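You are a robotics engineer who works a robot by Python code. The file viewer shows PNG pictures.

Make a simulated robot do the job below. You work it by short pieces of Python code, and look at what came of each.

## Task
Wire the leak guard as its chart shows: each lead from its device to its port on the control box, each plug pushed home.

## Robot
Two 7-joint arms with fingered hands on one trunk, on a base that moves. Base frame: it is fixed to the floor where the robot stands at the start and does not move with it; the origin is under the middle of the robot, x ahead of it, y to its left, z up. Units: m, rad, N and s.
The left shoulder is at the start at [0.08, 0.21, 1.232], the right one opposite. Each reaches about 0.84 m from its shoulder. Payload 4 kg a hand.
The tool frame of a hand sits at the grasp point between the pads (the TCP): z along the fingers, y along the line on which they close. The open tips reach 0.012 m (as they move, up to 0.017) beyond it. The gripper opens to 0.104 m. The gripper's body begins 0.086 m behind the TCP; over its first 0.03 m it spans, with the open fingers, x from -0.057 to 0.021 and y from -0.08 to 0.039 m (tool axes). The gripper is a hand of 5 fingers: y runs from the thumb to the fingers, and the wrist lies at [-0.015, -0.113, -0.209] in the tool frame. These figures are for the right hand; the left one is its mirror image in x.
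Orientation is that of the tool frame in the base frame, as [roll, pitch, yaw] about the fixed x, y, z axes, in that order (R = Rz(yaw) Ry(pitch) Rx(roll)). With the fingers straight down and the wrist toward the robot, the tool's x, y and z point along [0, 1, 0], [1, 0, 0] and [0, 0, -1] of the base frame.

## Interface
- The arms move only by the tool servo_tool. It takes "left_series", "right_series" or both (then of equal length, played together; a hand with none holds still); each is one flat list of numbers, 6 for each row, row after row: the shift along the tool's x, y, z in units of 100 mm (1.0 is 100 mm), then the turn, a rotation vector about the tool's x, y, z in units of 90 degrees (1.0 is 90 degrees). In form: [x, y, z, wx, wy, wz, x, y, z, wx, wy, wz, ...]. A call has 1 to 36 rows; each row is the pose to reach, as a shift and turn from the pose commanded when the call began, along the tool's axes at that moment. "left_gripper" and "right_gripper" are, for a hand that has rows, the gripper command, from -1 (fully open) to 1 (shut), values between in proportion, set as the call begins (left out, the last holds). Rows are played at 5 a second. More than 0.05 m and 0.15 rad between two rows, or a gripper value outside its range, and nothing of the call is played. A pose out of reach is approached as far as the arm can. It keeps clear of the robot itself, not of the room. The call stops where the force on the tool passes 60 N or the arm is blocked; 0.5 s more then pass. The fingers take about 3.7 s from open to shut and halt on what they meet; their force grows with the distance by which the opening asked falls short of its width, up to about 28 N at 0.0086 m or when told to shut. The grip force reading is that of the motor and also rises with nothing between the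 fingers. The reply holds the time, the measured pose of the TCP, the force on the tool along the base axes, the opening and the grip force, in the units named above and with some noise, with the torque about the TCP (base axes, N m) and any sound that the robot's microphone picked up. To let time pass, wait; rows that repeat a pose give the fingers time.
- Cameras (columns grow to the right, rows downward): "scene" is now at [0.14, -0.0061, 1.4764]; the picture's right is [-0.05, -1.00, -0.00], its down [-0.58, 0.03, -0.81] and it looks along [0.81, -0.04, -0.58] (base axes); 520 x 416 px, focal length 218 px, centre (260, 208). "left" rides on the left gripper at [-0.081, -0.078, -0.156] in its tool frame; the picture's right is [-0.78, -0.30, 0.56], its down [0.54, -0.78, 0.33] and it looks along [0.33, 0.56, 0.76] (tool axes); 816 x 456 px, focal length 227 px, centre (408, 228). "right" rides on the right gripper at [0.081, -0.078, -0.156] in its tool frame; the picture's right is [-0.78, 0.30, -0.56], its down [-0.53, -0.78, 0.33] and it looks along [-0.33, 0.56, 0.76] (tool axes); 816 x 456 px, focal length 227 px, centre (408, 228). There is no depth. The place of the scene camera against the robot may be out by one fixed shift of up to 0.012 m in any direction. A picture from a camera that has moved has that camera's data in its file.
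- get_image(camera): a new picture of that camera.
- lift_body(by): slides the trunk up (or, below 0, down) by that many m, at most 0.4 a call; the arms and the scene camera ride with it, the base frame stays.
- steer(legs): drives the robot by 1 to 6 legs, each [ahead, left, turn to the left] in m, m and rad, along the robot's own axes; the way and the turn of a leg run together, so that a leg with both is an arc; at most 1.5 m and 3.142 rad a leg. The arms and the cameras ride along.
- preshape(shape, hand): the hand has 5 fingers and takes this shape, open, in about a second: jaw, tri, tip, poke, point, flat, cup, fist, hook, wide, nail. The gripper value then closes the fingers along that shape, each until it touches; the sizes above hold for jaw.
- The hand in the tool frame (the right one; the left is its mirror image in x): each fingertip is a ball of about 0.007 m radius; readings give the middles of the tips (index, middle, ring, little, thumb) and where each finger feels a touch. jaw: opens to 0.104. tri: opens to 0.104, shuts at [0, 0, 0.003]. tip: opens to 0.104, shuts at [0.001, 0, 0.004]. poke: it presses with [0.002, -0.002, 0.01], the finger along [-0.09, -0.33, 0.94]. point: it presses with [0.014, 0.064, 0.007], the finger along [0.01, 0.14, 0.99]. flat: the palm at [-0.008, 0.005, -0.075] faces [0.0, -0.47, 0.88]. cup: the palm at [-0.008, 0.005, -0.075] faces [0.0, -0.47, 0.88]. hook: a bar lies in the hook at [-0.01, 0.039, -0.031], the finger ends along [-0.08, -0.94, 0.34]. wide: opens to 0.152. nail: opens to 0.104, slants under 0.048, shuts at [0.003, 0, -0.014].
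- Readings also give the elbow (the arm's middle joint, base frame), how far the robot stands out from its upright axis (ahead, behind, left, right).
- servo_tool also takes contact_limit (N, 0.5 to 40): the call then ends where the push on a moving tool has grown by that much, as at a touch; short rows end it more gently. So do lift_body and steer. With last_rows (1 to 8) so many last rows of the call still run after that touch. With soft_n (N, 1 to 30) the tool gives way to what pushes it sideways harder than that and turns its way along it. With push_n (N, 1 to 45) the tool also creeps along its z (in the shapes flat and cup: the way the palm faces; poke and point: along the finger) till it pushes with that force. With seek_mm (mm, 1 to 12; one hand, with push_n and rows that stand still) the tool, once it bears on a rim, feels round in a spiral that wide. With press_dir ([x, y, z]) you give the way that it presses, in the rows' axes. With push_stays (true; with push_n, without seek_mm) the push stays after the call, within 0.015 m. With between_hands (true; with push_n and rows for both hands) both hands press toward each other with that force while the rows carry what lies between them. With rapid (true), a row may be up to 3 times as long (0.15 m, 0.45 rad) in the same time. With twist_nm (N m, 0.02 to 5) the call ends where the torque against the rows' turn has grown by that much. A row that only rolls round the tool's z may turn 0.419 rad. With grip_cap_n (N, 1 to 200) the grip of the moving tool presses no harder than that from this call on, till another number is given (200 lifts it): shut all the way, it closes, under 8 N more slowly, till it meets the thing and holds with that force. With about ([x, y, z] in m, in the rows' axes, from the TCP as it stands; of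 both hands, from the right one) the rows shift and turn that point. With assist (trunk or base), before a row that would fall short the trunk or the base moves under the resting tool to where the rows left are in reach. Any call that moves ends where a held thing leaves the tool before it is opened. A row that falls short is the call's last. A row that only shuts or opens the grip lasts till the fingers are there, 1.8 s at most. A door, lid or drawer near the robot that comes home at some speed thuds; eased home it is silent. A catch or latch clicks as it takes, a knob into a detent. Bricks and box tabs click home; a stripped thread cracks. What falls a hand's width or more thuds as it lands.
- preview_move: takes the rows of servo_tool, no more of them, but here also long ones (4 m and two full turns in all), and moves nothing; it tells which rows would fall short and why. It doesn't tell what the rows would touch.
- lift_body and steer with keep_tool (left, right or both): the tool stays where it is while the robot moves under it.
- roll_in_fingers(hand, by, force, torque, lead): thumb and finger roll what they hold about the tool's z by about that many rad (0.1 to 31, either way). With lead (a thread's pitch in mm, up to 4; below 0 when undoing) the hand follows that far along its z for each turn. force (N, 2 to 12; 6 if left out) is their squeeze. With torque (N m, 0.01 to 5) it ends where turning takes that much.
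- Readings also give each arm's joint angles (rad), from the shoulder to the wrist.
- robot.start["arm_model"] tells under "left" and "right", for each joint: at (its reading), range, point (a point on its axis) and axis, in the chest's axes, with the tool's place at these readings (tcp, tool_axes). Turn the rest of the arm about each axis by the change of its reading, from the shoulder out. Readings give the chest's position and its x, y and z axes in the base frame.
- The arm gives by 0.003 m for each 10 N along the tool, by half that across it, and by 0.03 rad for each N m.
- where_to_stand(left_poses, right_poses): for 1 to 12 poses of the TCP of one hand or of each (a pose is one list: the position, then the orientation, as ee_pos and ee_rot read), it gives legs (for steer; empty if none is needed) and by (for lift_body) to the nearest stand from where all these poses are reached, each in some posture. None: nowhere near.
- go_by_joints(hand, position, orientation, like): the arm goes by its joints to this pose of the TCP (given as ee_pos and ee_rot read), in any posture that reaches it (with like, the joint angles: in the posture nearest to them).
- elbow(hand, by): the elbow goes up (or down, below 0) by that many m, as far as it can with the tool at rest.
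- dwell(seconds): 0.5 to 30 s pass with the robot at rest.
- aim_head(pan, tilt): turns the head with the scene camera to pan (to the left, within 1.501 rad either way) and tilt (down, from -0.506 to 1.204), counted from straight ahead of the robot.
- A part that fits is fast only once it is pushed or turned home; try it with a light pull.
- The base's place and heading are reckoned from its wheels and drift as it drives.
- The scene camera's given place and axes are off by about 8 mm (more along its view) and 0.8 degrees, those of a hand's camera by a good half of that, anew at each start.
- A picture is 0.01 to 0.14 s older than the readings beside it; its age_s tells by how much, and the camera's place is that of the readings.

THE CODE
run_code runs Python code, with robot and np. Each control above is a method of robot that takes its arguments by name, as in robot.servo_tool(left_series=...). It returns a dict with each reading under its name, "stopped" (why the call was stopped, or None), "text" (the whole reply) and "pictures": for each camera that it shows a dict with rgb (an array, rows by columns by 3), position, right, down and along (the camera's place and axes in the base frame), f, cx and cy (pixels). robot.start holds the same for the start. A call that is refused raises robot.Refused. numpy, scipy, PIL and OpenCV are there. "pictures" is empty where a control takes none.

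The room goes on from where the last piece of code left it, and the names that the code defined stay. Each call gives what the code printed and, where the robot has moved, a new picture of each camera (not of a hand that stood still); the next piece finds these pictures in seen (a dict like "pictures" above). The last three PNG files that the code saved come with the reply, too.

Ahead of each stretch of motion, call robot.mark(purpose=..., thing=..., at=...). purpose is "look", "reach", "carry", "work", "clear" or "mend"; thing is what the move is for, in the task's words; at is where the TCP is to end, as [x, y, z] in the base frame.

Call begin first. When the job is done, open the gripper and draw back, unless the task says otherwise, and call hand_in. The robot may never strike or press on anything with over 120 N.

Request:
begin()

```text
The code runs in /workdir/runs/start0.
clock: 0.0
left_ee_pos: [0.5046, 0.112, 1.287]
left_ee_rot: [-3.139, 0.0, 1.574]
left_force: [-0.1, -0.5, -0.2]
left_moment: [0.0, 0.0, 0.0]
left_width: 0.1038
left_grip_force: 0.0
left_shape: jaw
left_fingertips: [[-0.0066, 0.0574, 0.003], [0.011, 0.0594, 0.0037], [0.0275, 0.0606, -0.0001], [0.0428, 0.057, -0.0192], [0.0002, -0.0585, 0.0018]]
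left_joint angles: [0.419, 1.82, -0.798, 1.487, 1.143, -2.016, 0.867]
left_elbow: [0.3428, 0.3448, 1.2921]
right_ee_pos: [0.479, -0.349, 1.2992]
right_ee_rot: [-3.141, 0.001, 1.572]
right_force: [-0.8, -0.6, -0.7]
right_moment: [0.01, 0.02, -0.02]
right_width: 0.1038
right_grip_force: 0.1
right_shape: jaw
right_fingertips: [[0.006, 0.0579, 0.0037], [-0.011, 0.0589, 0.0039], [-0.0284, 0.0592, -0.0006], [-0.042, 0.0572, -0.0199], [0.0001, -0.0595, 0.0018]]
right_joint angles: [0.96, 1.691, -0.536, 1.445, 1.227, -2.014, 0.305]
right_elbow: [0.2428, -0.4591, 1.2509]
trunk travel left (down, up): [-0.607, 0.233]
robot x, y, heading: [0.0007, 0.0013, 0.003]
stands out: [0.581, 0.27, 0.418, 0.533]
chest position: [0.0041, -0.0004, 1.2314]
chest axes: [[1.0, 0.0, -0.0028], [0.0, 1.0, 0.0007], [0.0028, -0.0007, 1.0]]
head pan, tilt: [-0.047, 0.621]
at 0 s; pictures: scene, right, left
```

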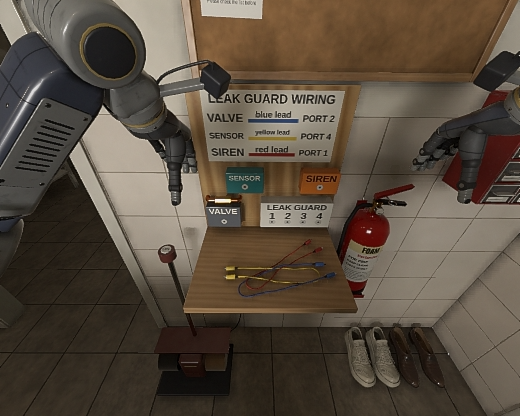

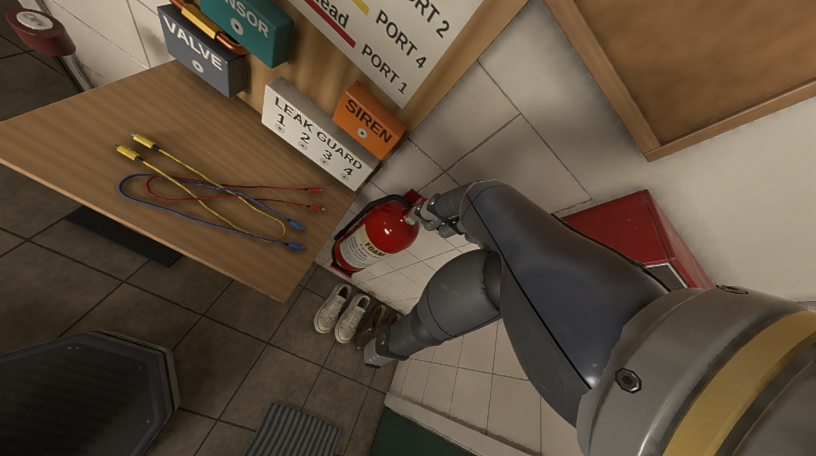

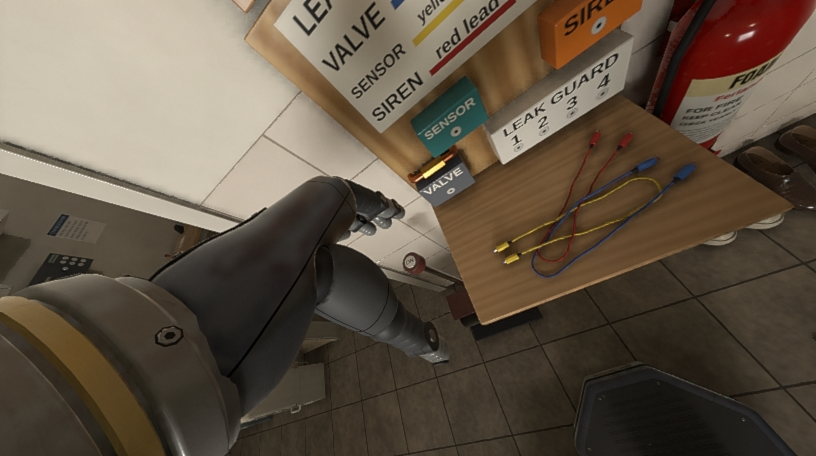

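```python
from PIL import Image
import cv2, json
S=robot.start
print(S.keys())
for k,p in S['pictures'].items():
    print(k,{a:(b if a!='rgb' else b.shape) for a,b in p.items()})
print(json.dumps(S['arm_model'],default=lambda x:np.array(x).tolist()))
def crop(p,box,s,name):
    im=Image.fromarray(p['rgb']).crop(box)
    im=im.resize((im.width*s,im.height*s),Image.BICUBIC); im.save(name)
P0=S['pictures']
crop(P0['scene'],(170,80,380,330),5,'a.png')
crop(P0['left'],(400,0,720,300),4,'b.png')
crop(P0['right'],(100,0,420,280),4,'c.png')
```

```text
dict_keys(['stopped', 'text', 'clock', 'left_ee_pos', 'left_ee_rot', 'left_force', 'left_moment', 'left_width', 'left_grip_force', 'left_shape', 'left_fingertips', 'left_joint angles', 'left_elbow', 'right_ee_pos', 'right_ee_rot', 'right_force', 'right_moment', 'right_width', 'right_grip_force', 'right_shape', 'right_fingertips', 'right_joint angles', 'right_elbow', 'trunk travel left (down, up)', 'robot x, y, heading', 'stands out', 'chest position', 'chest axes', 'head pan, tilt', 'pictures', 'arm_model'])
scene {'position': array([ 0.14  , -0.0061,  1.4764]), 'right': array([-4.730e-02, -9.989e-01, -6.000e-04]), 'down': array([-0.5833,  0.0281, -0.8118]), 'along': array([ 0.8109, -0.0381, -0.584 ]), 'f': 218.4, 'cx': 260.0, 'cy': 208.0, 'age_s': 0.045, 'rgb': (416, 520, 3)}
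right {'position': array([ 0.402 , -0.2688,  1.454 ]), 'right': array([ 0.2968, -0.7763,  0.556 ]), 'down': array([-0.7771, -0.5347, -0.3319]), 'along': array([ 0.5549, -0.3336, -0.7621]), 'f': 227.0, 'cx': 408.0, 'cy': 228.0, 'age_s': 0.051, 'rgb': (456, 816, 3)}
left {'position': array([0.4279, 0.0299, 1.4415]), 'right': array([-0.2966, -0.7756, -0.5572]), 'down': array([-0.7779,  0.5346, -0.3301]), 'along': array([ 0.5539,  0.3355, -0.762 ]), 'f': 227.0, 'cx': 408.0, 'cy': 228.0, 'age_s': 0.043, 'rgb': (456, 816, 3)}
{"left": {"at": [0.41801, 1.82003, -0.79849, 1.48702, 1.14302, -2.01498, 0.86813], "range": [[-1.8675, 1.8675], [-1.15192, 2.16421], [-2.56563, 2.56563], [0.03491, 2.56563], [-2.86234, 2.86234], [-2.00713, 2.00713], [-3.00197, 3.00197]], "point": [[0.0764, 0.2109, 0.0702], [0.0765, 0.2109, 0.0002], [0.1562, 0.2463, 0.0226], [0.3394, 0.3434, 0.0613], [0.3417, 0.2683, 0.1242], [0.3835, 0.1278, 0.2661], [0.4259, 0.1278, 0.2104]], "axis": [[-0.0028, 0.0007, 1.0], [0.406, -0.9139, 0.0018], [-0.8849, -0.3936, -0.2489], [0.4467, -0.5665, -0.6925], [-0.2052, 0.6885, -0.6956], [-0.6071, -0.647, -0.4614], [-0.605, -0.0001, 0.7962]], "slides": [false, false, false, false, false, false, false], "tcp": [0.4979, 0.1128, 0.0574], "tool_axes": [[-0.0009, 1.0, -0.0006], [1.0, 0.0009, 0.004], [0.004, -0.0006, -1.0]]}, "right": {"at": [0.95993, 1.6907, -0.53599, 1.44461, 1.22697, -2.01428, 0.30543], "range": [[-1.8675, 1.8675], [-1.15192, 2.16421], [-2.56563, 2.56563], [0.03491, 2.56563], [-2.86234, 2.86234], [-2.00713, 2.00713], [-3.00197, 3.00197]], "point": [[0.0763, -0.2091, 0.0705], [0.0765, -0.2091, 0.0005], [0.1278, -0.2823, 0.0114], [0.2401, -0.4607, 0.0199], [0.2706, -0.4174, 0.1025], [0.3575, -0.3619, 0.2785], [0.3999, -0.3619, 0.2228]], "axis": [[0.0028, -0.0007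, -1.0], [-0.8192, -0.5736, -0.0019], [0.5691, -0.8132, 0.1217], [-0.7408, -0.4428, 0.5052], [0.4257, 0.2723, 0.8629], [0.2395, -0.9535, 0.1828], [0.6055, -0.0005, -0.7958]], "slides": [false, false, false, false, false, false, false], "tcp": [0.4719, -0.347, 0.0698], "tool_axes": [[-0.0002, 1.0, -0.0007], [1.0, 0.0002, 0.0047], [0.0047, -0.0007, -1.0]]}}
at 0 s; pictures: a.png, b.png, c.png
```

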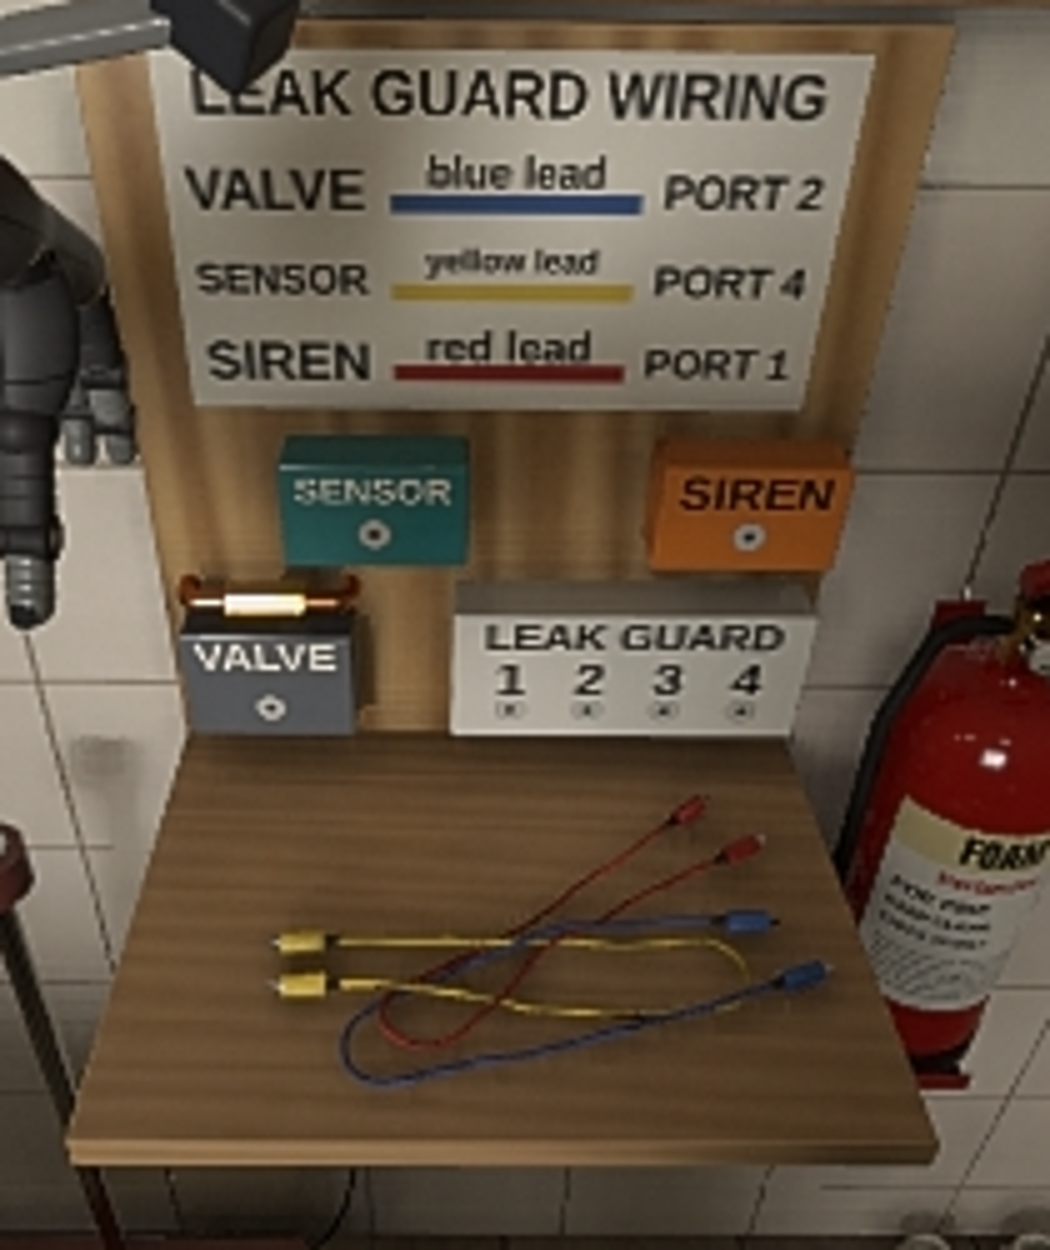

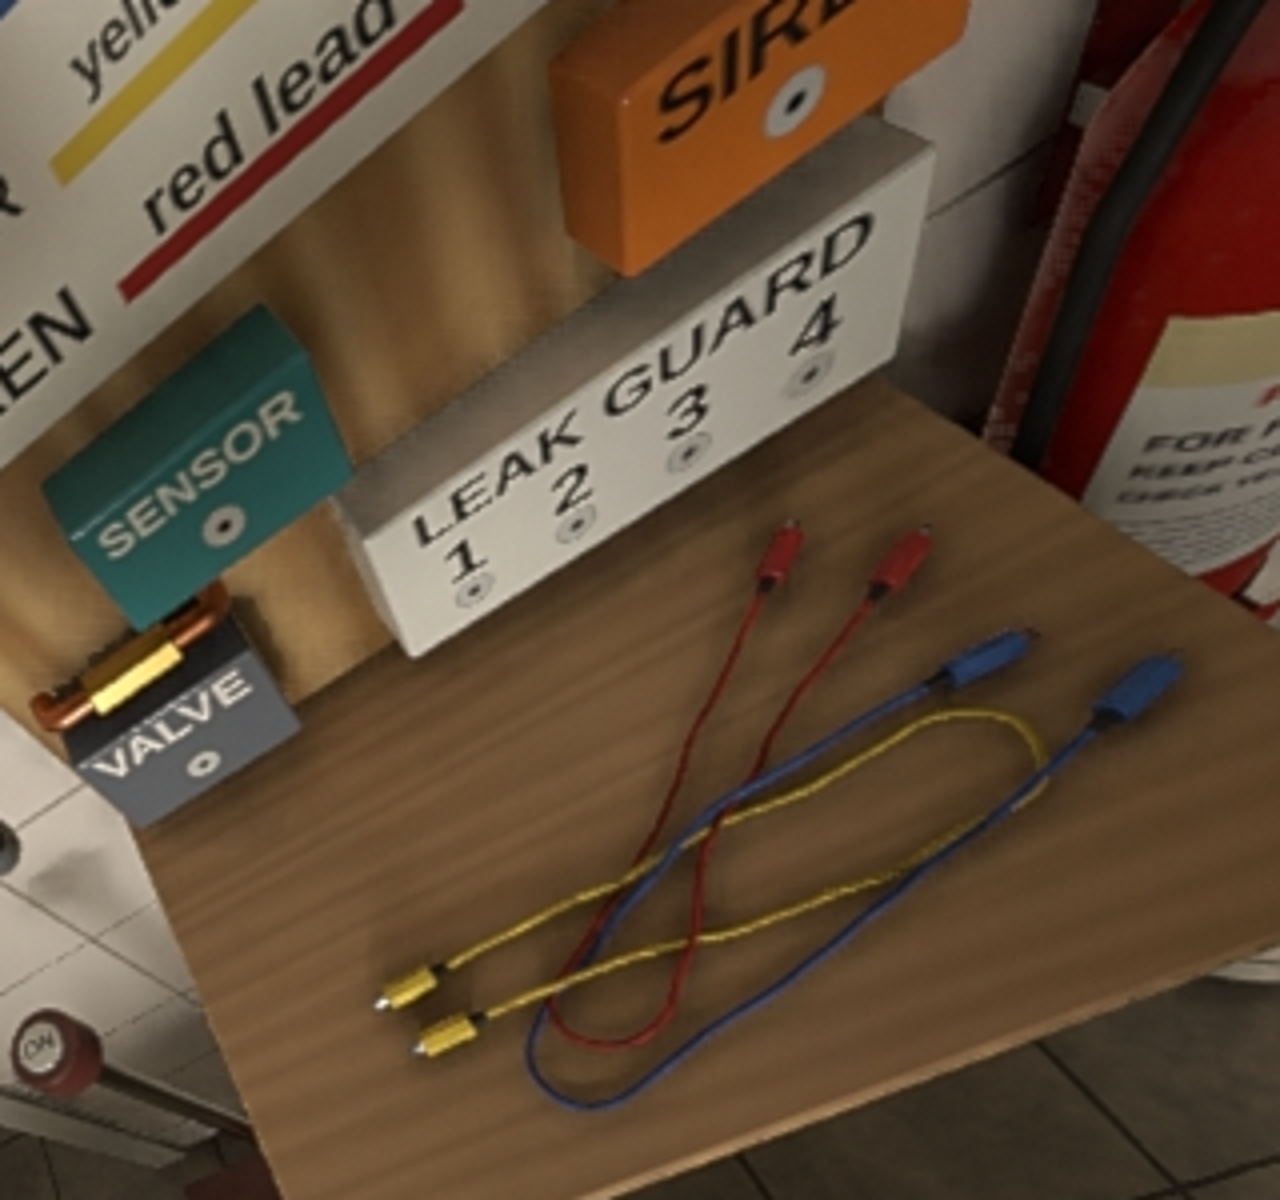

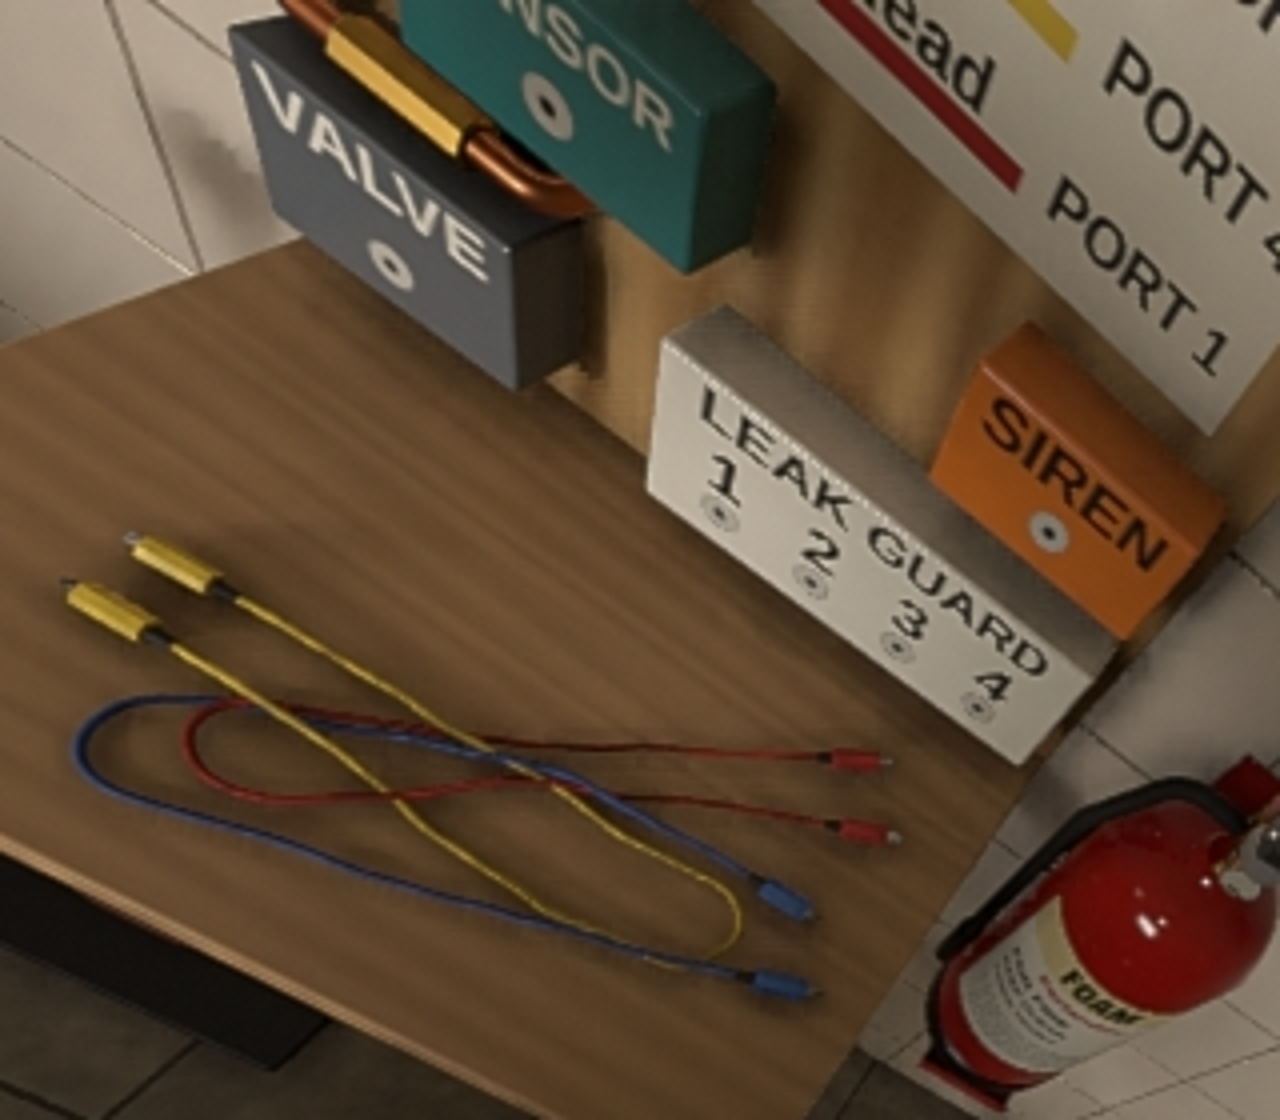

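```python
from scipy.spatial.transform import Rotation as Rot
np.set_printoptions(precision=4,suppress=True,linewidth=160)
def ray(p,u,v):
    d=np.array(p['along'])+np.array(p['right'])*(u-p['cx'])/p['f']+np.array(p['down'])*(v-p['cy'])/p['f']
    return np.array(p['position']),d/np.linalg.norm(d)
def proj(p,X):
    d=np.array(X)-p['position']; z=d@p['along']
    return np.array([p['cx']+p['f']*(d@p['right'])/z,p['cy']+p['f']*(d@p['down'])/z]).T
def tri(rs):
    A=np.zeros((3,3));b=np.zeros(3)
    for o,d in rs:
        M=np.eye(3)-np.outer(d,d);A+=M;b+=M@o
    X=np.linalg.solve(A,b)
    return X,[np.linalg.norm(np.cross(X-o,d)) for o,d in rs]
pts={
'sensor':((374,535),(225,526),(547,105)),
'siren':((749,537),(795,102),(1048,532)),
'valve':((270,708),(204,765),(391,264)),
'p1':((510,710),(474,591),(720,513)),
'p2':((587,711),(576,525),(812,582)),
'p3':((664,711),(689,453),(898,647)),
'p4':((741,712),(810,375),(978,708)),
'box_bl':((451,735),(414,657),(647,490)),
'box_br':((790,737),(895,355),(1020,765)),
'box_tl':((454,614),(364,540),(664,340)),
'box_tr':((817,616),(934,145),(1092,680)),
'y1':((302,942),(411,987),(176,564)),
'y2':((302,985),(448,1036),(108,611)),
'r1':((689,811),(781,555),(855,761)),
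'r2':((741,851),(904,561),(863,832)),
'b1':((747,921),(988,658),(785,900)),
'b2':((803,975),(1140,688),(781,986)),
'shelf_fl':((68,1140),(None),(None)),
}
org={'scene':((170,80),5),'left':((400,0),4),'right':((100,0),4)}
obs0={}
for k,v in pts.items():
    rs=[];obs0[k]={}
    for c,uv in zip(['scene','left','right'],v):
        if uv is None: continue
        o,s=org[c]; u=(o[0]+uv[0]/s,o[1]+uv[1]/s); obs0[k][c]=u
        rs.append(ray(P0[c],*u))
    if len(rs)==3:
        X,e=tri(rs); X2,e2=tri(rs[1:]); print(k,X,np.array(e),X2,np.array(e2))
```

```text
sensor [0.7959 0.0111 1.1053] [0.0098 0.0075 0.0058] [0.7864 0.0052 1.1195] [0.0007 0.0007]
siren [ 0.7844 -0.2472  1.1034] [0.0104 0.0072 0.0056] [ 0.7772 -0.247   1.1157] [0.0011 0.0011]
valve [0.8024 0.0982 0.9482] [0.0078 0.0072 0.0055] [0.7911 0.0892 0.9682] [0.0005 0.0005]
p1 [ 0.7942 -0.0874  0.9465] [0.0088 0.0075 0.0052] [ 0.7849 -0.0904  0.9646] [0.0007 0.0007]
p2 [ 0.7922 -0.1474  0.9452] [0.0093 0.0078 0.0053] [ 0.783  -0.1489  0.9636] [0.0008 0.0008]
p3 [ 0.7891 -0.2076  0.9453] [0.0097 0.008  0.0052] [ 0.7799 -0.2079  0.9635] [0.0011 0.0011]
p4 [ 0.7869 -0.2678  0.944 ] [0.01   0.0082 0.0051] [ 0.7778 -0.2666  0.9623] [0.001 0.001]
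box_bl [ 0.7979 -0.043   0.9197] [0.0093 0.0087 0.0048] [ 0.787  -0.0482  0.9406] [0.0002 0.0002]
box_br [ 0.7869 -0.3117  0.9167] [0.0103 0.0083 0.0057] [ 0.7774 -0.3092  0.9364] [0.0017 0.0017]
box_tl [ 0.7973 -0.0446  1.0348] [0.0085 0.0077 0.0037] [ 0.7884 -0.049   1.0492] [0.0003 0.0003]
box_tr [ 0.7877 -0.3113  1.0313] [0.0098 0.0074 0.0046] [ 0.7801 -0.3101  1.0447] [0.0011 0.0011]
y1 [0.6222 0.0667 0.8909] [0.0066 0.0073 0.0044] [0.6172 0.0589 0.9116] [0.0004 0.0004]
y2 [0.5862 0.0641 0.8923] [0.0064 0.0073 0.004 ] [0.5825 0.0564 0.9124] [0.0006 0.0006]
r1 [ 0.7382 -0.2233  0.8855] [0.0086 0.008  0.0036] [ 0.7307 -0.2233  0.9043] [0.0001 0.0001]
r2 [ 0.696  -0.2531  0.8855] [0.0094 0.0088 0.0038] [ 0.6891 -0.2522  0.906 ] [0.0002 0.0002]
b1 [ 0.629  -0.2393  0.8868] [0.0087 0.0083 0.0033] [ 0.6243 -0.2392  0.9057] [0.0005 0.0005]
b2 [ 0.5834 -0.2647  0.8851] [0.0084 0.008  0.0023] [ 0.5801 -0.2644  0.9024] [0.0001 0.0001]
at 0 s; pictures: none, as the robot has not moved
```

```python
import time
def grab(cam,n=6):
    ims=[];ps=[]
    for i in range(n):
        r=robot.get_image(camera=cam); p=r['pictures'][cam]; ims.append(p['rgb'].astype(float)); ps.append(p)
    q=dict(ps[-1]); q['rgbf']=np.mean(ims,0); q['rgb']=np.clip(q['rgbf']+.5,0,255).astype(np.uint8)
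    for k in ['position','right','down','along']:
        q[k]=np.mean([p[k] for p in ps],0)
    q['sd']=np.std([p['position'] for p in ps],0); q['reply']={k:v for k,v in r.items() if k!='pictures'}
    return q
t=time.time()
G0={c:grab(c) for c in ['scene','left','right']}
print(time.time()-t)
for c in G0: print(c,G0[c]['position'],G0[c]['sd'])
print(G0['left']['reply'])
def crop(p,box,s,name,gam=1.0):
    a=p['rgb']
    if gam!=1: a=(255*(a/255.)**gam).astype(np.uint8)
    im=Image.fromarray(a).crop(box)
    im=im.resize((im.width*s,im.height*s),Image.LANCZOS); im.save(name); return im
crop(G0['left'],(485,120,705,290),6,'a.png',0.7)
crop(G0['right'],(105,120,335,265),6,'b.png',0.7)
crop(G0['scene'],(0,0,520,416),3,'c.png',0.7)
```

```text
6.200420379638672
scene [ 0.14   -0.0061  1.4764] [0. 0. 0.]
left [0.4279 0.0299 1.4415] [0. 0. 0.]
right [ 0.402  -0.2688  1.454 ] [0. 0. 0.]
{'stopped': None, 'text': 'taken', 'taken': ''}
at 0 s; pictures: a.png, b.png, c.png
```

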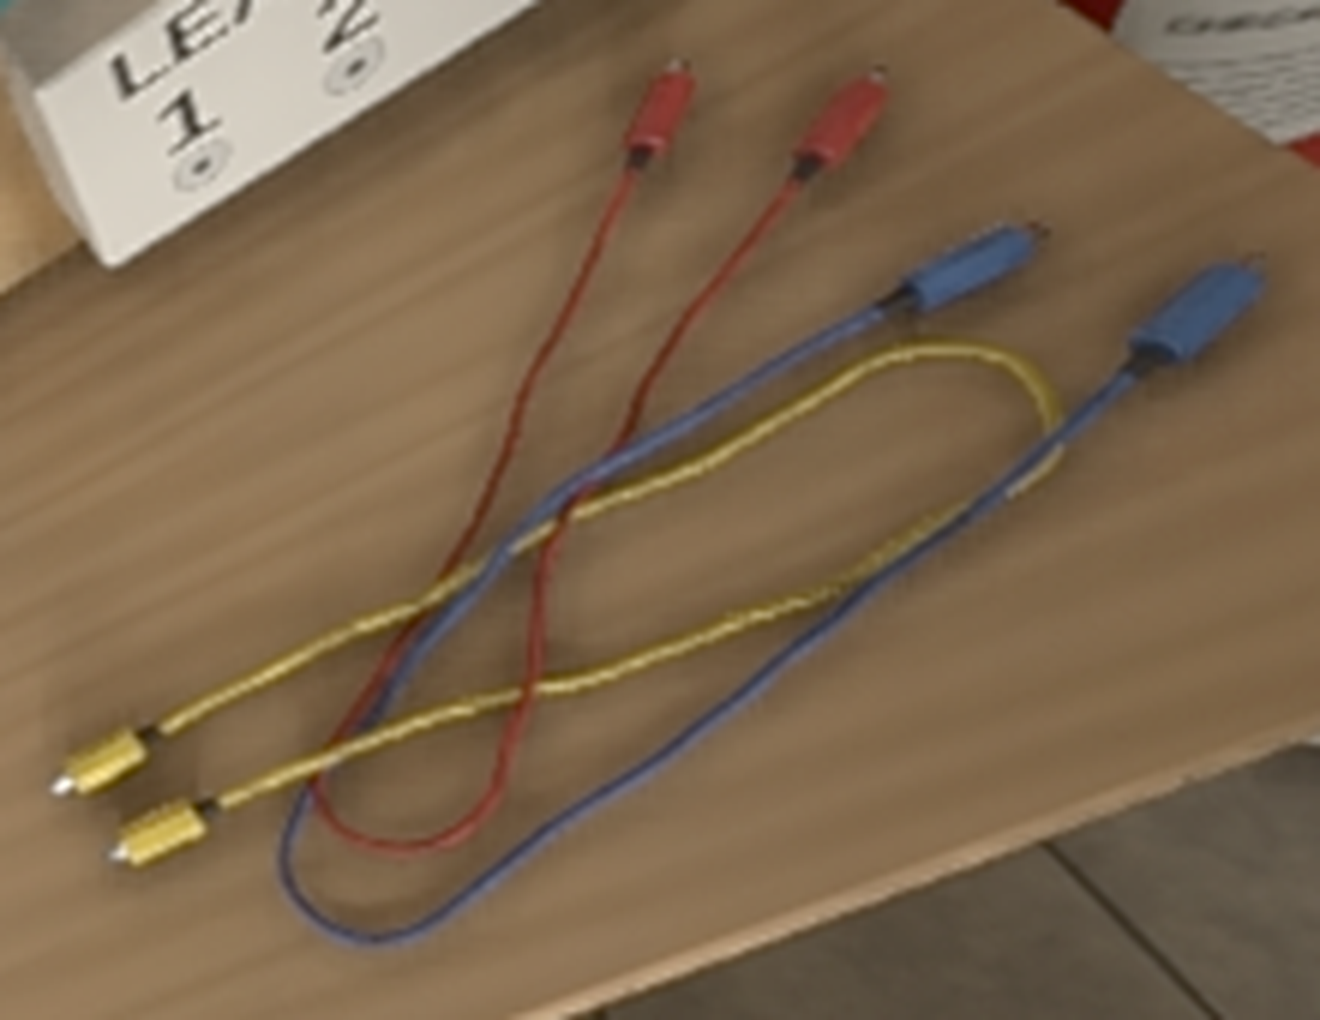

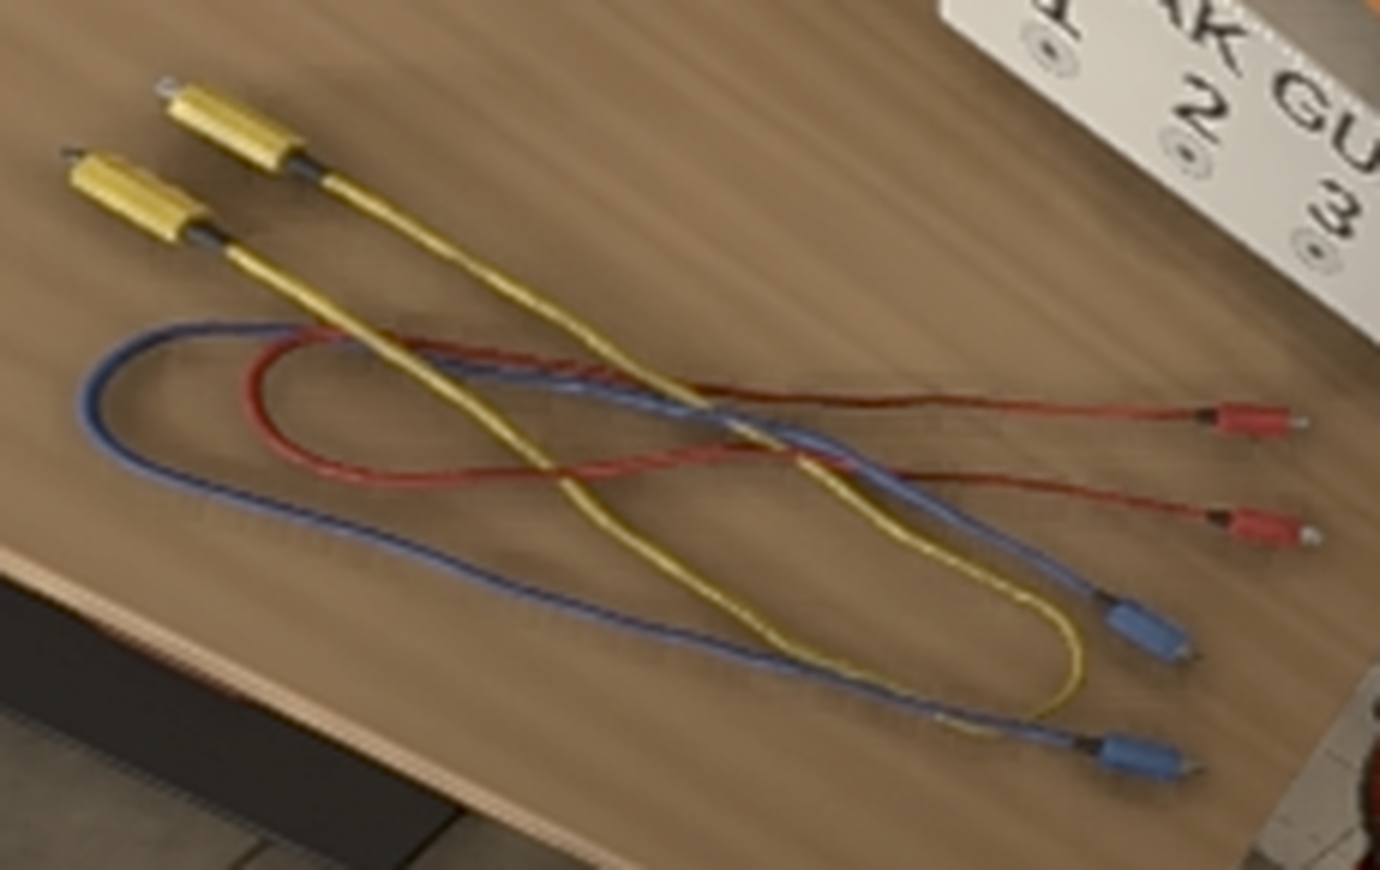

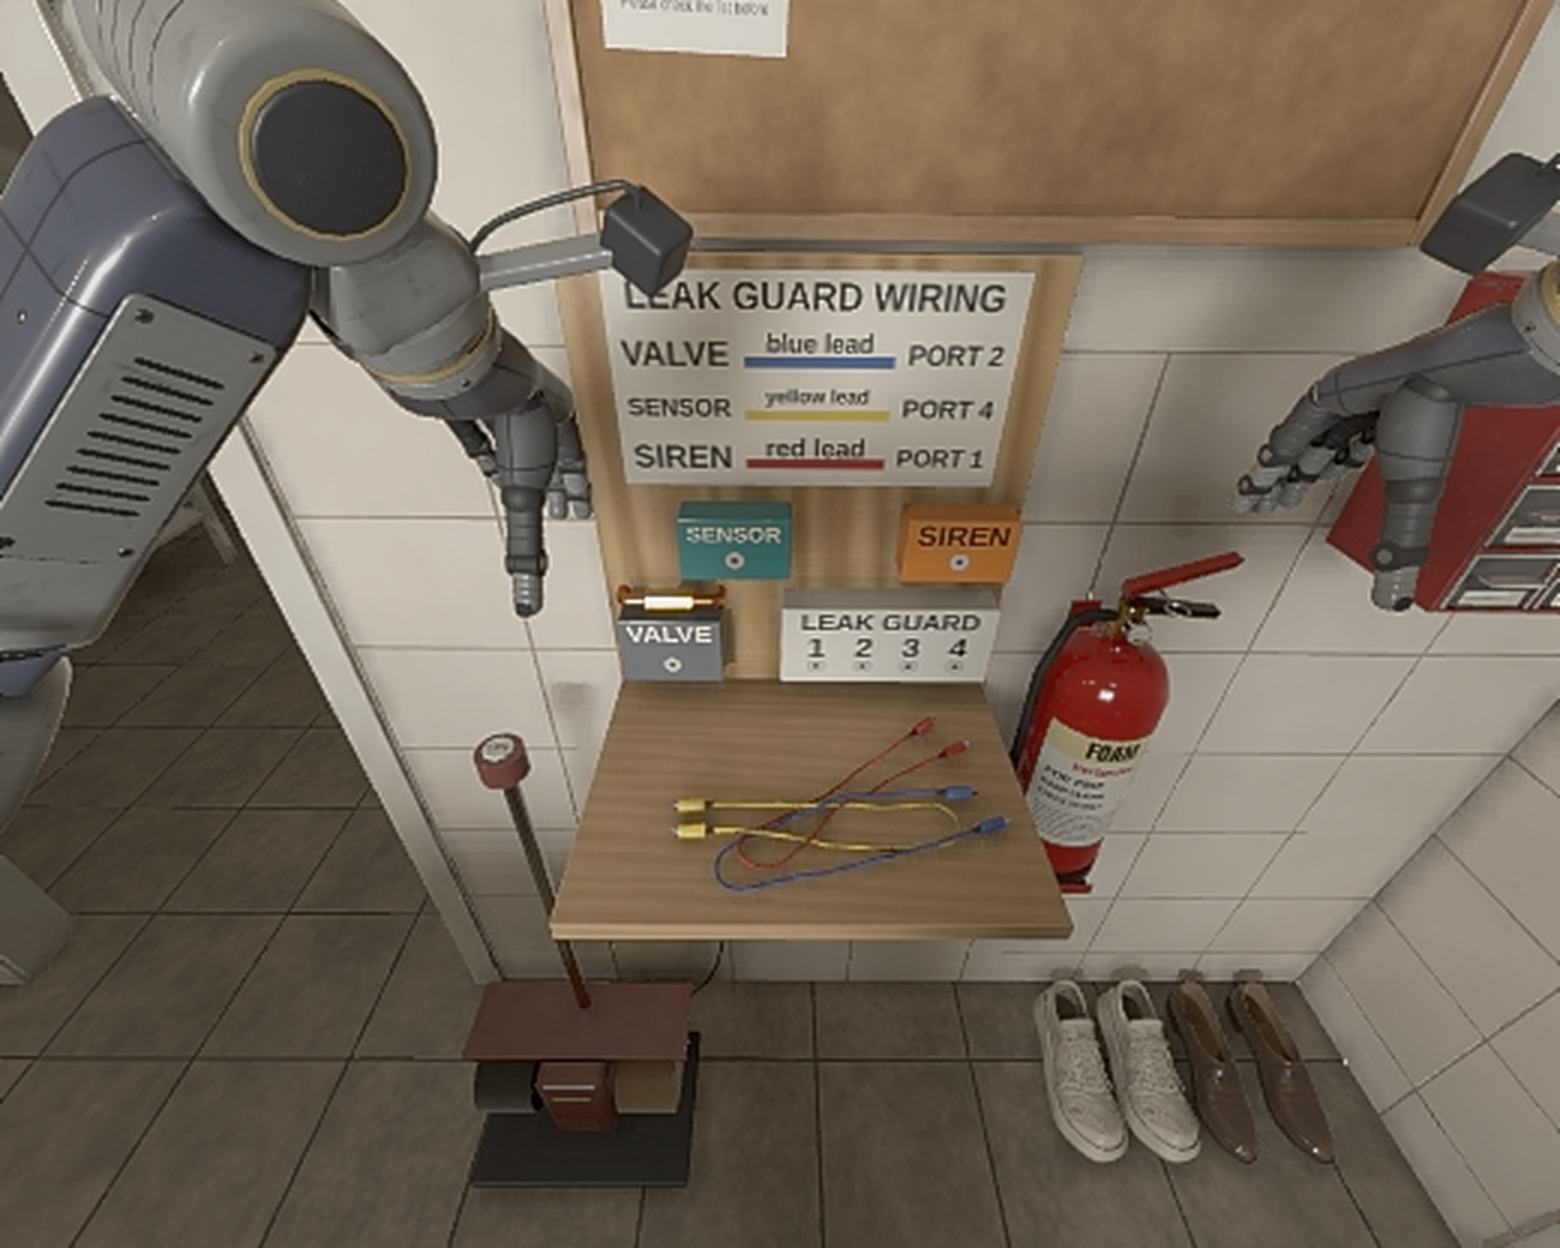

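```python
from scipy.optimize import least_squares
AM=S['arm_model']
def fk_chest(h,q,full=False):
    m=AM[h]; R=np.eye(3); t=np.zeros(3); P=[]
    for i in range(7):
        p=np.array(m['point'][i]); a=np.array(m['axis'][i]); a=a/np.linalg.norm(a)
        P.append(R@p+t)
        th=q[i]-m['at'][i]; K=np.array([[0,-a[2],a[1]],[a[2],0,-a[0]],[-a[1],a[0],0]])
        Ri=np.eye(3)+np.sin(th)*K+(1-np.cos(th))*K@K
        t=R@(p-Ri@p)+t; R=R@Ri
    X=R@np.array(m['tcp'])+t; A=R@np.array(m['tool_axes']).T
    return (X,A,np.array(P)) if full else (X,A)
def Rof(e): return Rot.from_euler('xyz',e).as_matrix()
for h in ['left','right']:
    X,A=fk_chest(h,S[h+'_joint angles']); C=np.array(S['chest axes']).T
    print(C@X+S['chest position'],S[h+'_ee_pos']); print(C@A, Rof(S[h+'_ee_rot']))
def onz(p,u,v,z):
    o,d=ray(p,u,v); return o+d*(z-o[2])/d[2]
def onx(p,u,v,x):
    o,d=ray(p,u,v); return o+d*(x-o[0])/d[0]
sc=P0['scene']
for n,(u,v) in {'corner':(1298,980),'wallR':(1460,1240),'door':(490,982),'pol_fl':(472,1187),'pol_fr':(688,1187),'shoe1':(1105,1160),'shoe4':(1325,1160)}.items(): print(n,onz(sc,u/3,v/3,0))
for n,(u,v) in {'fl':(552,925),'fr':(1073,925),'bl':(622,680),'br':(985,683)}.items(): print(n,onz(sc,u/3,v/3,0.885))
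print('ON',tri([ray(sc,501/3,750/3),ray(P0['left'],400+40/4,1048/4),ray(P0['right'],31,20)]))
print('ext gauge',tri([ray(sc,1136/3,636/3),ray(P0['right'],100+1240/4,884/4)]))
print('base', onz(P0['right'],174,355,0.25),onz(P0['right'],100,332,0.25),onz(P0['left'],650,366,0.25),onz(P0['left'],585,378,0.25))
print('redcab',onx(sc,1328/3,540/3,0.83),onx(sc,1480/3,275/3,0.83))
# plug dimension
L=G0['left'];Rr=G0['right']
for n,(a,b) in {'y1_tip':((55,788),(157,84)),'y1_f':((75,777),(176,98)),'y1_b':((140,743),(294,157)),'y1_s':((162,730),(324,178)),
 'y2_tip':((113,856),(63,152)),'y2_b':((202,815),(192,226)),
 'b1_tip':((1050,230),(1198,658)),'b1_b':((915,292),(1114,610)),
 'b2_tip':((1266,258),(1206,768)),'b2_b':((1152,348),(1102,750)),
 'r1_tip':((682,60),(1308,423)),'r1_b':((645,146),(1217,417)),
 'r2_tip':((882,68),(1321,537)),'r2_b':((815,156),(1231,522))}.items():
    print(n,tri([ray(L,485+a[0]/6,120+a[1]/6),ray(Rr,105+b[0]/6,120+b[1]/6)]))
```

```text
[0.5021 0.113  1.2875] [0.5046, 0.112, 1.287]
[[-0.0014  1.      0.0007]
 [ 1.      0.0014  0.001 ]
 [ 0.001   0.0007 -1.    ]] [[-0.0032  1.     -0.0026]
 [ 1.      0.0032 -0.    ]
 [-0.     -0.0026 -1.    ]]
[ 0.4762 -0.3474  1.2998] [0.479, -0.349, 1.2992]
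[[-0.0007  1.      0.0025]
 [ 1.      0.0007 -0.0007]
 [-0.0007  0.0025 -1.    ]] [[-0.0012  1.     -0.0006]
 [ 1.      0.0012 -0.001 ]
 [-0.001  -0.0006 -1.    ]]
corner [ 0.7973 -1.1759 -0.    ]
wallR [ 0.3738 -1.1545  0.    ]
door [0.8774 0.5966 0.    ]
pol_fl [0.5225 0.5189 0.    ]
pol_fr [0.5044 0.1394 0.    ]
shoe1 [ 0.5069 -0.6099  0.    ]
shoe4 [ 0.4881 -1.0064  0.    ]
fl [0.4858 0.1932 0.885 ]
fr [ 0.4624 -0.2977  0.885 ]
bl [0.8393 0.1797 0.885 ]
br [ 0.809  -0.3193  0.885 ]
ON (array([0.7112, 0.3041, 0.8987]), [np.float64(0.007169473068909258), np.float64(0.006114005873028593), np.float64(0.005641224307160919)])
ext gauge (array([ 0.753 , -0.4649,  1.0025]), [np.float64(0.00047575773064433436), np.float64(0.0004757577306444013)])
base [ 0.2549 -0.1362  0.25  ] [0.2549 0.0738 0.25  ] [ 0.2479 -0.0974  0.25  ] [0.2667 0.1006 0.25  ]
redcab [ 0.83   -0.7214  1.0846] [ 0.83   -0.7278  1.3783]
y1_tip (array([0.6183, 0.0807, 0.9085]), [np.float64(0.0007222188178141996), np.float64(0.0007222188178140657)])
y1_f (array([0.6159, 0.0718, 0.9138]), [np.float64(0.001215609714470371), np.float64(0.0012156097144701643)])
y1_b (array([0.6188, 0.0454, 0.908 ]), [np.float64(0.0002816854800227529), np.float64(0.000281685480022854)])
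y1_s (array([0.6184, 0.0363, 0.908 ]), [np.float64(0.0003798605880949533), np.float64(0.00037986058809474276)])
y2_tip (array([0.5842, 0.0753, 0.9118]), [np.float64(0.00032869042724835814), np.float64(0.00032869042724850245)])
y2_b (array([0.5822, 0.0412, 0.9136]), [np.float64(4.202479343424282e-05), np.float64(4.202479343414602e-05)])
b1_tip (array([ 0.6241, -0.2601,  0.9042]), [np.float64(0.0014965077869418652), np.float64(0.0014965077869418073)])
b1_b (array([ 0.6259, -0.2252,  0.9042]), [np.float64(0.0002657647083281627), np.float64(0.0002657647083280995)])
b2_tip (array([ 0.5872, -0.2855,  0.9016]), [np.float64(0.0019906660309860296), np.float64(0.0019906660309861397)])
b2_b (array([ 0.5772, -0.2512,  0.9005]), [np.float64(0.00048504346469731226), np.float64(0.0004850434646974584)])
r1_tip (array([ 0.7462, -0.2414,  0.9022]), [np.float64(0.0005471810676503615), np.float64(0.0005471810676505015)])
r1_b (array([ 0.7221, -0.2113,  0.9055]), [np.float64(0.0002683407112860634), np.float64(0.000268340711286088)])
r2_tip (array([ 0.7011, -0.2727,  0.9027]), [np.float64(0.0005642319287205001), np.float64(0.0005642319287204897)])
r2_b (array([ 0.685 , -0.2402,  0.9033]), [np.float64(7.408566511118143e-05), np.float64(7.40856651109647e-05)])
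at 0 s; pictures: none, as the robot has not moved
```

```python
def Rplug(yaw,pitch=0,roll=0):
    return Rot.from_euler('ZYX',[yaw,-pitch,roll]).as_matrix()
def Rgrip(h,a):
    # tool axes in the plug frame
    c,s=np.cos(a),np.sin(a)
    x=np.array([c,0,s])*(1 if h=='right' else -1); z=np.array([s,0,-c]); y=np.cross(z,x)
    return np.array([x,y,z]).T
def Rz(a): return Rot.from_euler('z',a).as_matrix()
def ik(h,X,A,chest=(0.004,0,1.2314,0),q0=None,w=0.003):
    C=Rz(chest[3]); Xc=C.T@(np.array(X)-np.array(chest[:3])); Ac=C.T@A
    rg=np.array(AM[h]['range']); 
    if q0 is None: q0=np.array(AM[h]['at'])
    q0=np.clip(q0,rg[:,0]+.011,rg[:,1]-.011); mid=rg.mean(1); hw=(rg[:,1]-rg[:,0])/2
    def f(q):
        x,a=fk_chest(h,q); return np.r_[x-Xc,0.2*Rot.from_matrix(a@Ac.T).as_rotvec(),w*((q-mid)/hw)**3]
    r=least_squares(f,q0,bounds=(rg[:,0]+.01,rg[:,1]-.01),max_nfev=60)
    x,a,P=fk_chest(h,r.x,True)
    return r.x,np.linalg.norm(r.fun[:6]),(C@P.T).T+np.array(chest[:3])
d=np.radians
WY=-0.045
T={'left':[('b1',[0.625,-0.238,0.90],d(-92)),('b2',[0.581,-0.264,0.90],d(-75)),('r1',[0.732,-0.223,0.90],d(-51)),('r2',[0.69,-0.252,0.90],d(-63)),
 ('valve',[0.775,0.093,0.958],WY),('p2',[0.766,-0.147,0.955],WY),('p1',[0.768,-0.088,0.955],WY),('siren',[0.76,-0.246,1.11],WY)],
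 'right':[('y1',[0.618,0.06,0.90],d(88)),('y2',[0.583,0.058,0.90],d(88)),('sensor',[0.77,0.008,1.11],WY),('p4',[0.76,-0.266,0.955],WY)]}
for h,chests in [('left',[(0.004,0,1.2314,0),(0.15,-0.2,1.2314,0),(0.15,-0.35,1.2314,0)]),('right',[(0.004,0,1.2314,0),(0.15,-0.2,1.2314,0),(0.15,0.1,1.2314,0)])]:
  for ch in chests:
    print(h,ch); q=None
    for n,X,yaw in T[h]:
        q,e,P=ik(h,X,Rplug(yaw)@Rgrip(h,d(33)),ch,q)
        print('  ',n,round(e,4),q.round(2),'elbow',P[3].round(2),'wrist',P[5].round(2))
```

```text
left (0.004, 0, 1.2314, 0)
   b1 0.0 [-0.44  1.05 -0.7   0.58  0.43 -0.69  1.04] elbow [0.31 0.12 1.07] wrist [ 0.52 -0.11  1.07]
   b2 0.0 [-0.76  0.91 -0.16  0.71 -0.34 -0.9   1.48] elbow [0.25 0.06 1.03] wrist [ 0.44 -0.17  1.07]
   r1 0.0446 [-0.69  1.26  0.32  0.04 -1.11 -0.67  2.  ] elbow [0.29 0.03 1.12] wrist [ 0.53 -0.15  1.06]
   r2 0.0228 [-0.73  1.26  0.3   0.04 -0.99 -0.62  1.81] elbow [0.29 0.02 1.12] wrist [ 0.51 -0.17  1.06]
   valve 0.0116 [-0.38  1.37  0.2   0.04 -1.04 -1.2   2.31] elbow [0.35 0.1  1.15] wrist [ 0.63 -0.01  1.12]
   p2 0.0901 [-0.68  1.37  0.42  0.04 -1.25 -1.14  2.51] elbow [0.3  0.02 1.15] wrist [ 0.54 -0.15  1.12]
   p1 0.0668 [-0.61  1.37  0.36  0.04 -1.21 -1.17  2.47] elbow [0.31 0.04 1.15] wrist [ 0.56 -0.12  1.12]
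   siren 0.1248 [-0.78  1.58  0.46  0.04 -1.29 -1.22  2.44] elbow [ 0.29 -0.01  1.22] wrist [ 0.51 -0.21  1.25]
left (0.15, -0.2, 1.2314, 0)
   b1 0.0 [ 0.43  0.34 -1.    1.75  0.31 -1.09  0.81] elbow [0.3  0.06 0.95] wrist [ 0.52 -0.11  1.07]
   b2 0.0001 [-0.23  0.12 -0.52  1.87 -0.26 -1.2   1.22] elbow [0.25 0.02 0.93] wrist [ 0.44 -0.17  1.07]
   r1 0.0 [-0.65  0.47  0.14  1.42 -0.51 -1.17  1.4 ] elbow [ 0.32 -0.06  0.96] wrist [ 0.56 -0.2   1.07]
   r2 0.0 [-0.74  0.38  0.21  1.55 -0.38 -1.14  1.21] elbow [ 0.29 -0.05  0.95] wrist [ 0.53 -0.19  1.07]
   valve 0.0 [-0.69  0.87  1.07  1.41 -1.17 -1.09  1.34] elbow [ 0.39 -0.14  1.03] wrist [ 0.64 -0.01  1.13]
   p2 0.0 [-1.04  1.03  1.03  1.05 -1.59 -1.31  1.96] elbow [ 0.34 -0.22  1.07] wrist [ 0.63 -0.25  1.12]
   p1 0.0 [-1.01  0.98  1.08  1.2  -1.52 -1.23  1.8 ] elbow [ 0.34 -0.21  1.06] wrist [ 0.64 -0.2   1.12]
   siren 0.0 [-1.04  1.43  0.95  0.74 -1.81 -1.59  2.01] elbow [ 0.36 -0.25  1.18] wrist [ 0.63 -0.35  1.28]
left (0.15, -0.35, 1.2314, 0)
   b1 0.0 [ 0.77  0.18 -0.74  1.83  0.62 -1.28  0.2 ] elbow [ 0.25 -0.1   0.93] wrist [ 0.52 -0.11  1.07]
   b2 0.0 [-0.06 -0.12 -0.08  2.08  0.17 -1.14  0.59] elbow [ 0.17 -0.13  0.94] wrist [ 0.44 -0.17  1.07]
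   r1 0.0 [-0.44  0.31  0.34  1.64 -0.22 -1.11  0.96] elbow [ 0.29 -0.18  0.94] wrist [ 0.56 -0.2   1.07]
   r2 0.0 [-0.4   0.2   0.27  1.77 -0.03 -1.13  0.78] elbow [ 0.26 -0.16  0.93] wrist [ 0.53 -0.19  1.07]
   valve 0.0 [-0.24  0.85  0.93  1.33 -0.85 -1.04  1.05] elbow [ 0.43 -0.21  1.03] wrist [ 0.64 -0.01  1.13]
   p2 0.0001 [-0.87  0.86  1.03  1.38 -1.29 -1.2   1.57] elbow [ 0.36 -0.32  1.03] wrist [ 0.63 -0.25  1.12]
   p1 0.0 [-0.81  0.92  1.17  1.42 -1.27 -1.06  1.39] elbow [ 0.37 -0.32  1.04] wrist [ 0.64 -0.2   1.12]
   siren 0.0 [-1.03  1.32  1.03  1.28 -1.72 -1.38  1.57] elbow [ 0.36 -0.39  1.15] wrist [ 0.63 -0.35  1.28]
right (0.004, 0, 1.2314, 0)
   y1 0.0 [ 0.16  0.78 -0.91  1.19  0.51 -0.88  0.94] elbow [ 0.28 -0.26  1.01] wrist [ 0.5  -0.06  1.07]
   y2 0.0 [ 0.18  0.65 -0.87  1.35  0.41 -0.95  0.94] elbow [ 0.25 -0.26  0.99] wrist [ 0.47 -0.06  1.07]
   sensor 0.0409 [-0.52  1.61 -0.44  0.04 -0.39 -1.44  2.31] elbow [ 0.35 -0.07  1.23] wrist [0.6  0.09 1.27]
   p4 0.0001 [-0.16  1.13  0.19  0.49 -0.93 -1.23  2.  ] elbow [ 0.34 -0.16  1.09] wrist [ 0.64 -0.15  1.12]
right (0.15, -0.2, 1.2314, 0)
   y1 0.0 [-0.49  0.71 -0.72  1.21 -0.03 -1.06  1.49] elbow [ 0.4  -0.33  0.99] wrist [ 0.5  -0.06  1.07]
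   y2 0.0 [-0.72  0.56 -0.38  1.32 -0.21 -1.11  1.38] elbow [ 0.34 -0.32  0.97] wrist [ 0.47 -0.06  1.07]
   sensor 0.0546 [-0.9   1.61  0.    0.04 -0.82 -1.66  2.55] elbow [ 0.41 -0.17  1.23] wrist [0.6  0.06 1.27]
   p4 0.0 [-1.03  1.05  1.07  1.04 -1.64 -1.35  2.02] elbow [ 0.34 -0.18  1.07] wrist [ 0.64 -0.15  1.12]
right (0.15, 0.1, 1.2314, 0)
   y1 0.0 [ 0.54  0.13 -0.77  1.88  0.36 -1.17  0.49] elbow [ 0.24 -0.13  0.93] wrist [ 0.5  -0.06  1.07]
   y2 0.0 [-0.41 -0.02  0.22  1.99  0.32 -1.19  0.43] elbow [ 0.2  -0.12  0.93] wrist [ 0.47 -0.06  1.07]
   sensor 0.0 [-0.98  1.35  1.02  1.13 -1.79 -1.45  1.73] elbow [0.37 0.14 1.16] wrist [0.65 0.13 1.28]
   p4 0.0 [-0.58  0.92  1.18  1.42 -1.17 -1.01  1.25] elbow [0.41 0.04 1.04] wrist [ 0.64 -0.15  1.12]
at 0 s; pictures: none, as the robot has not moved
```

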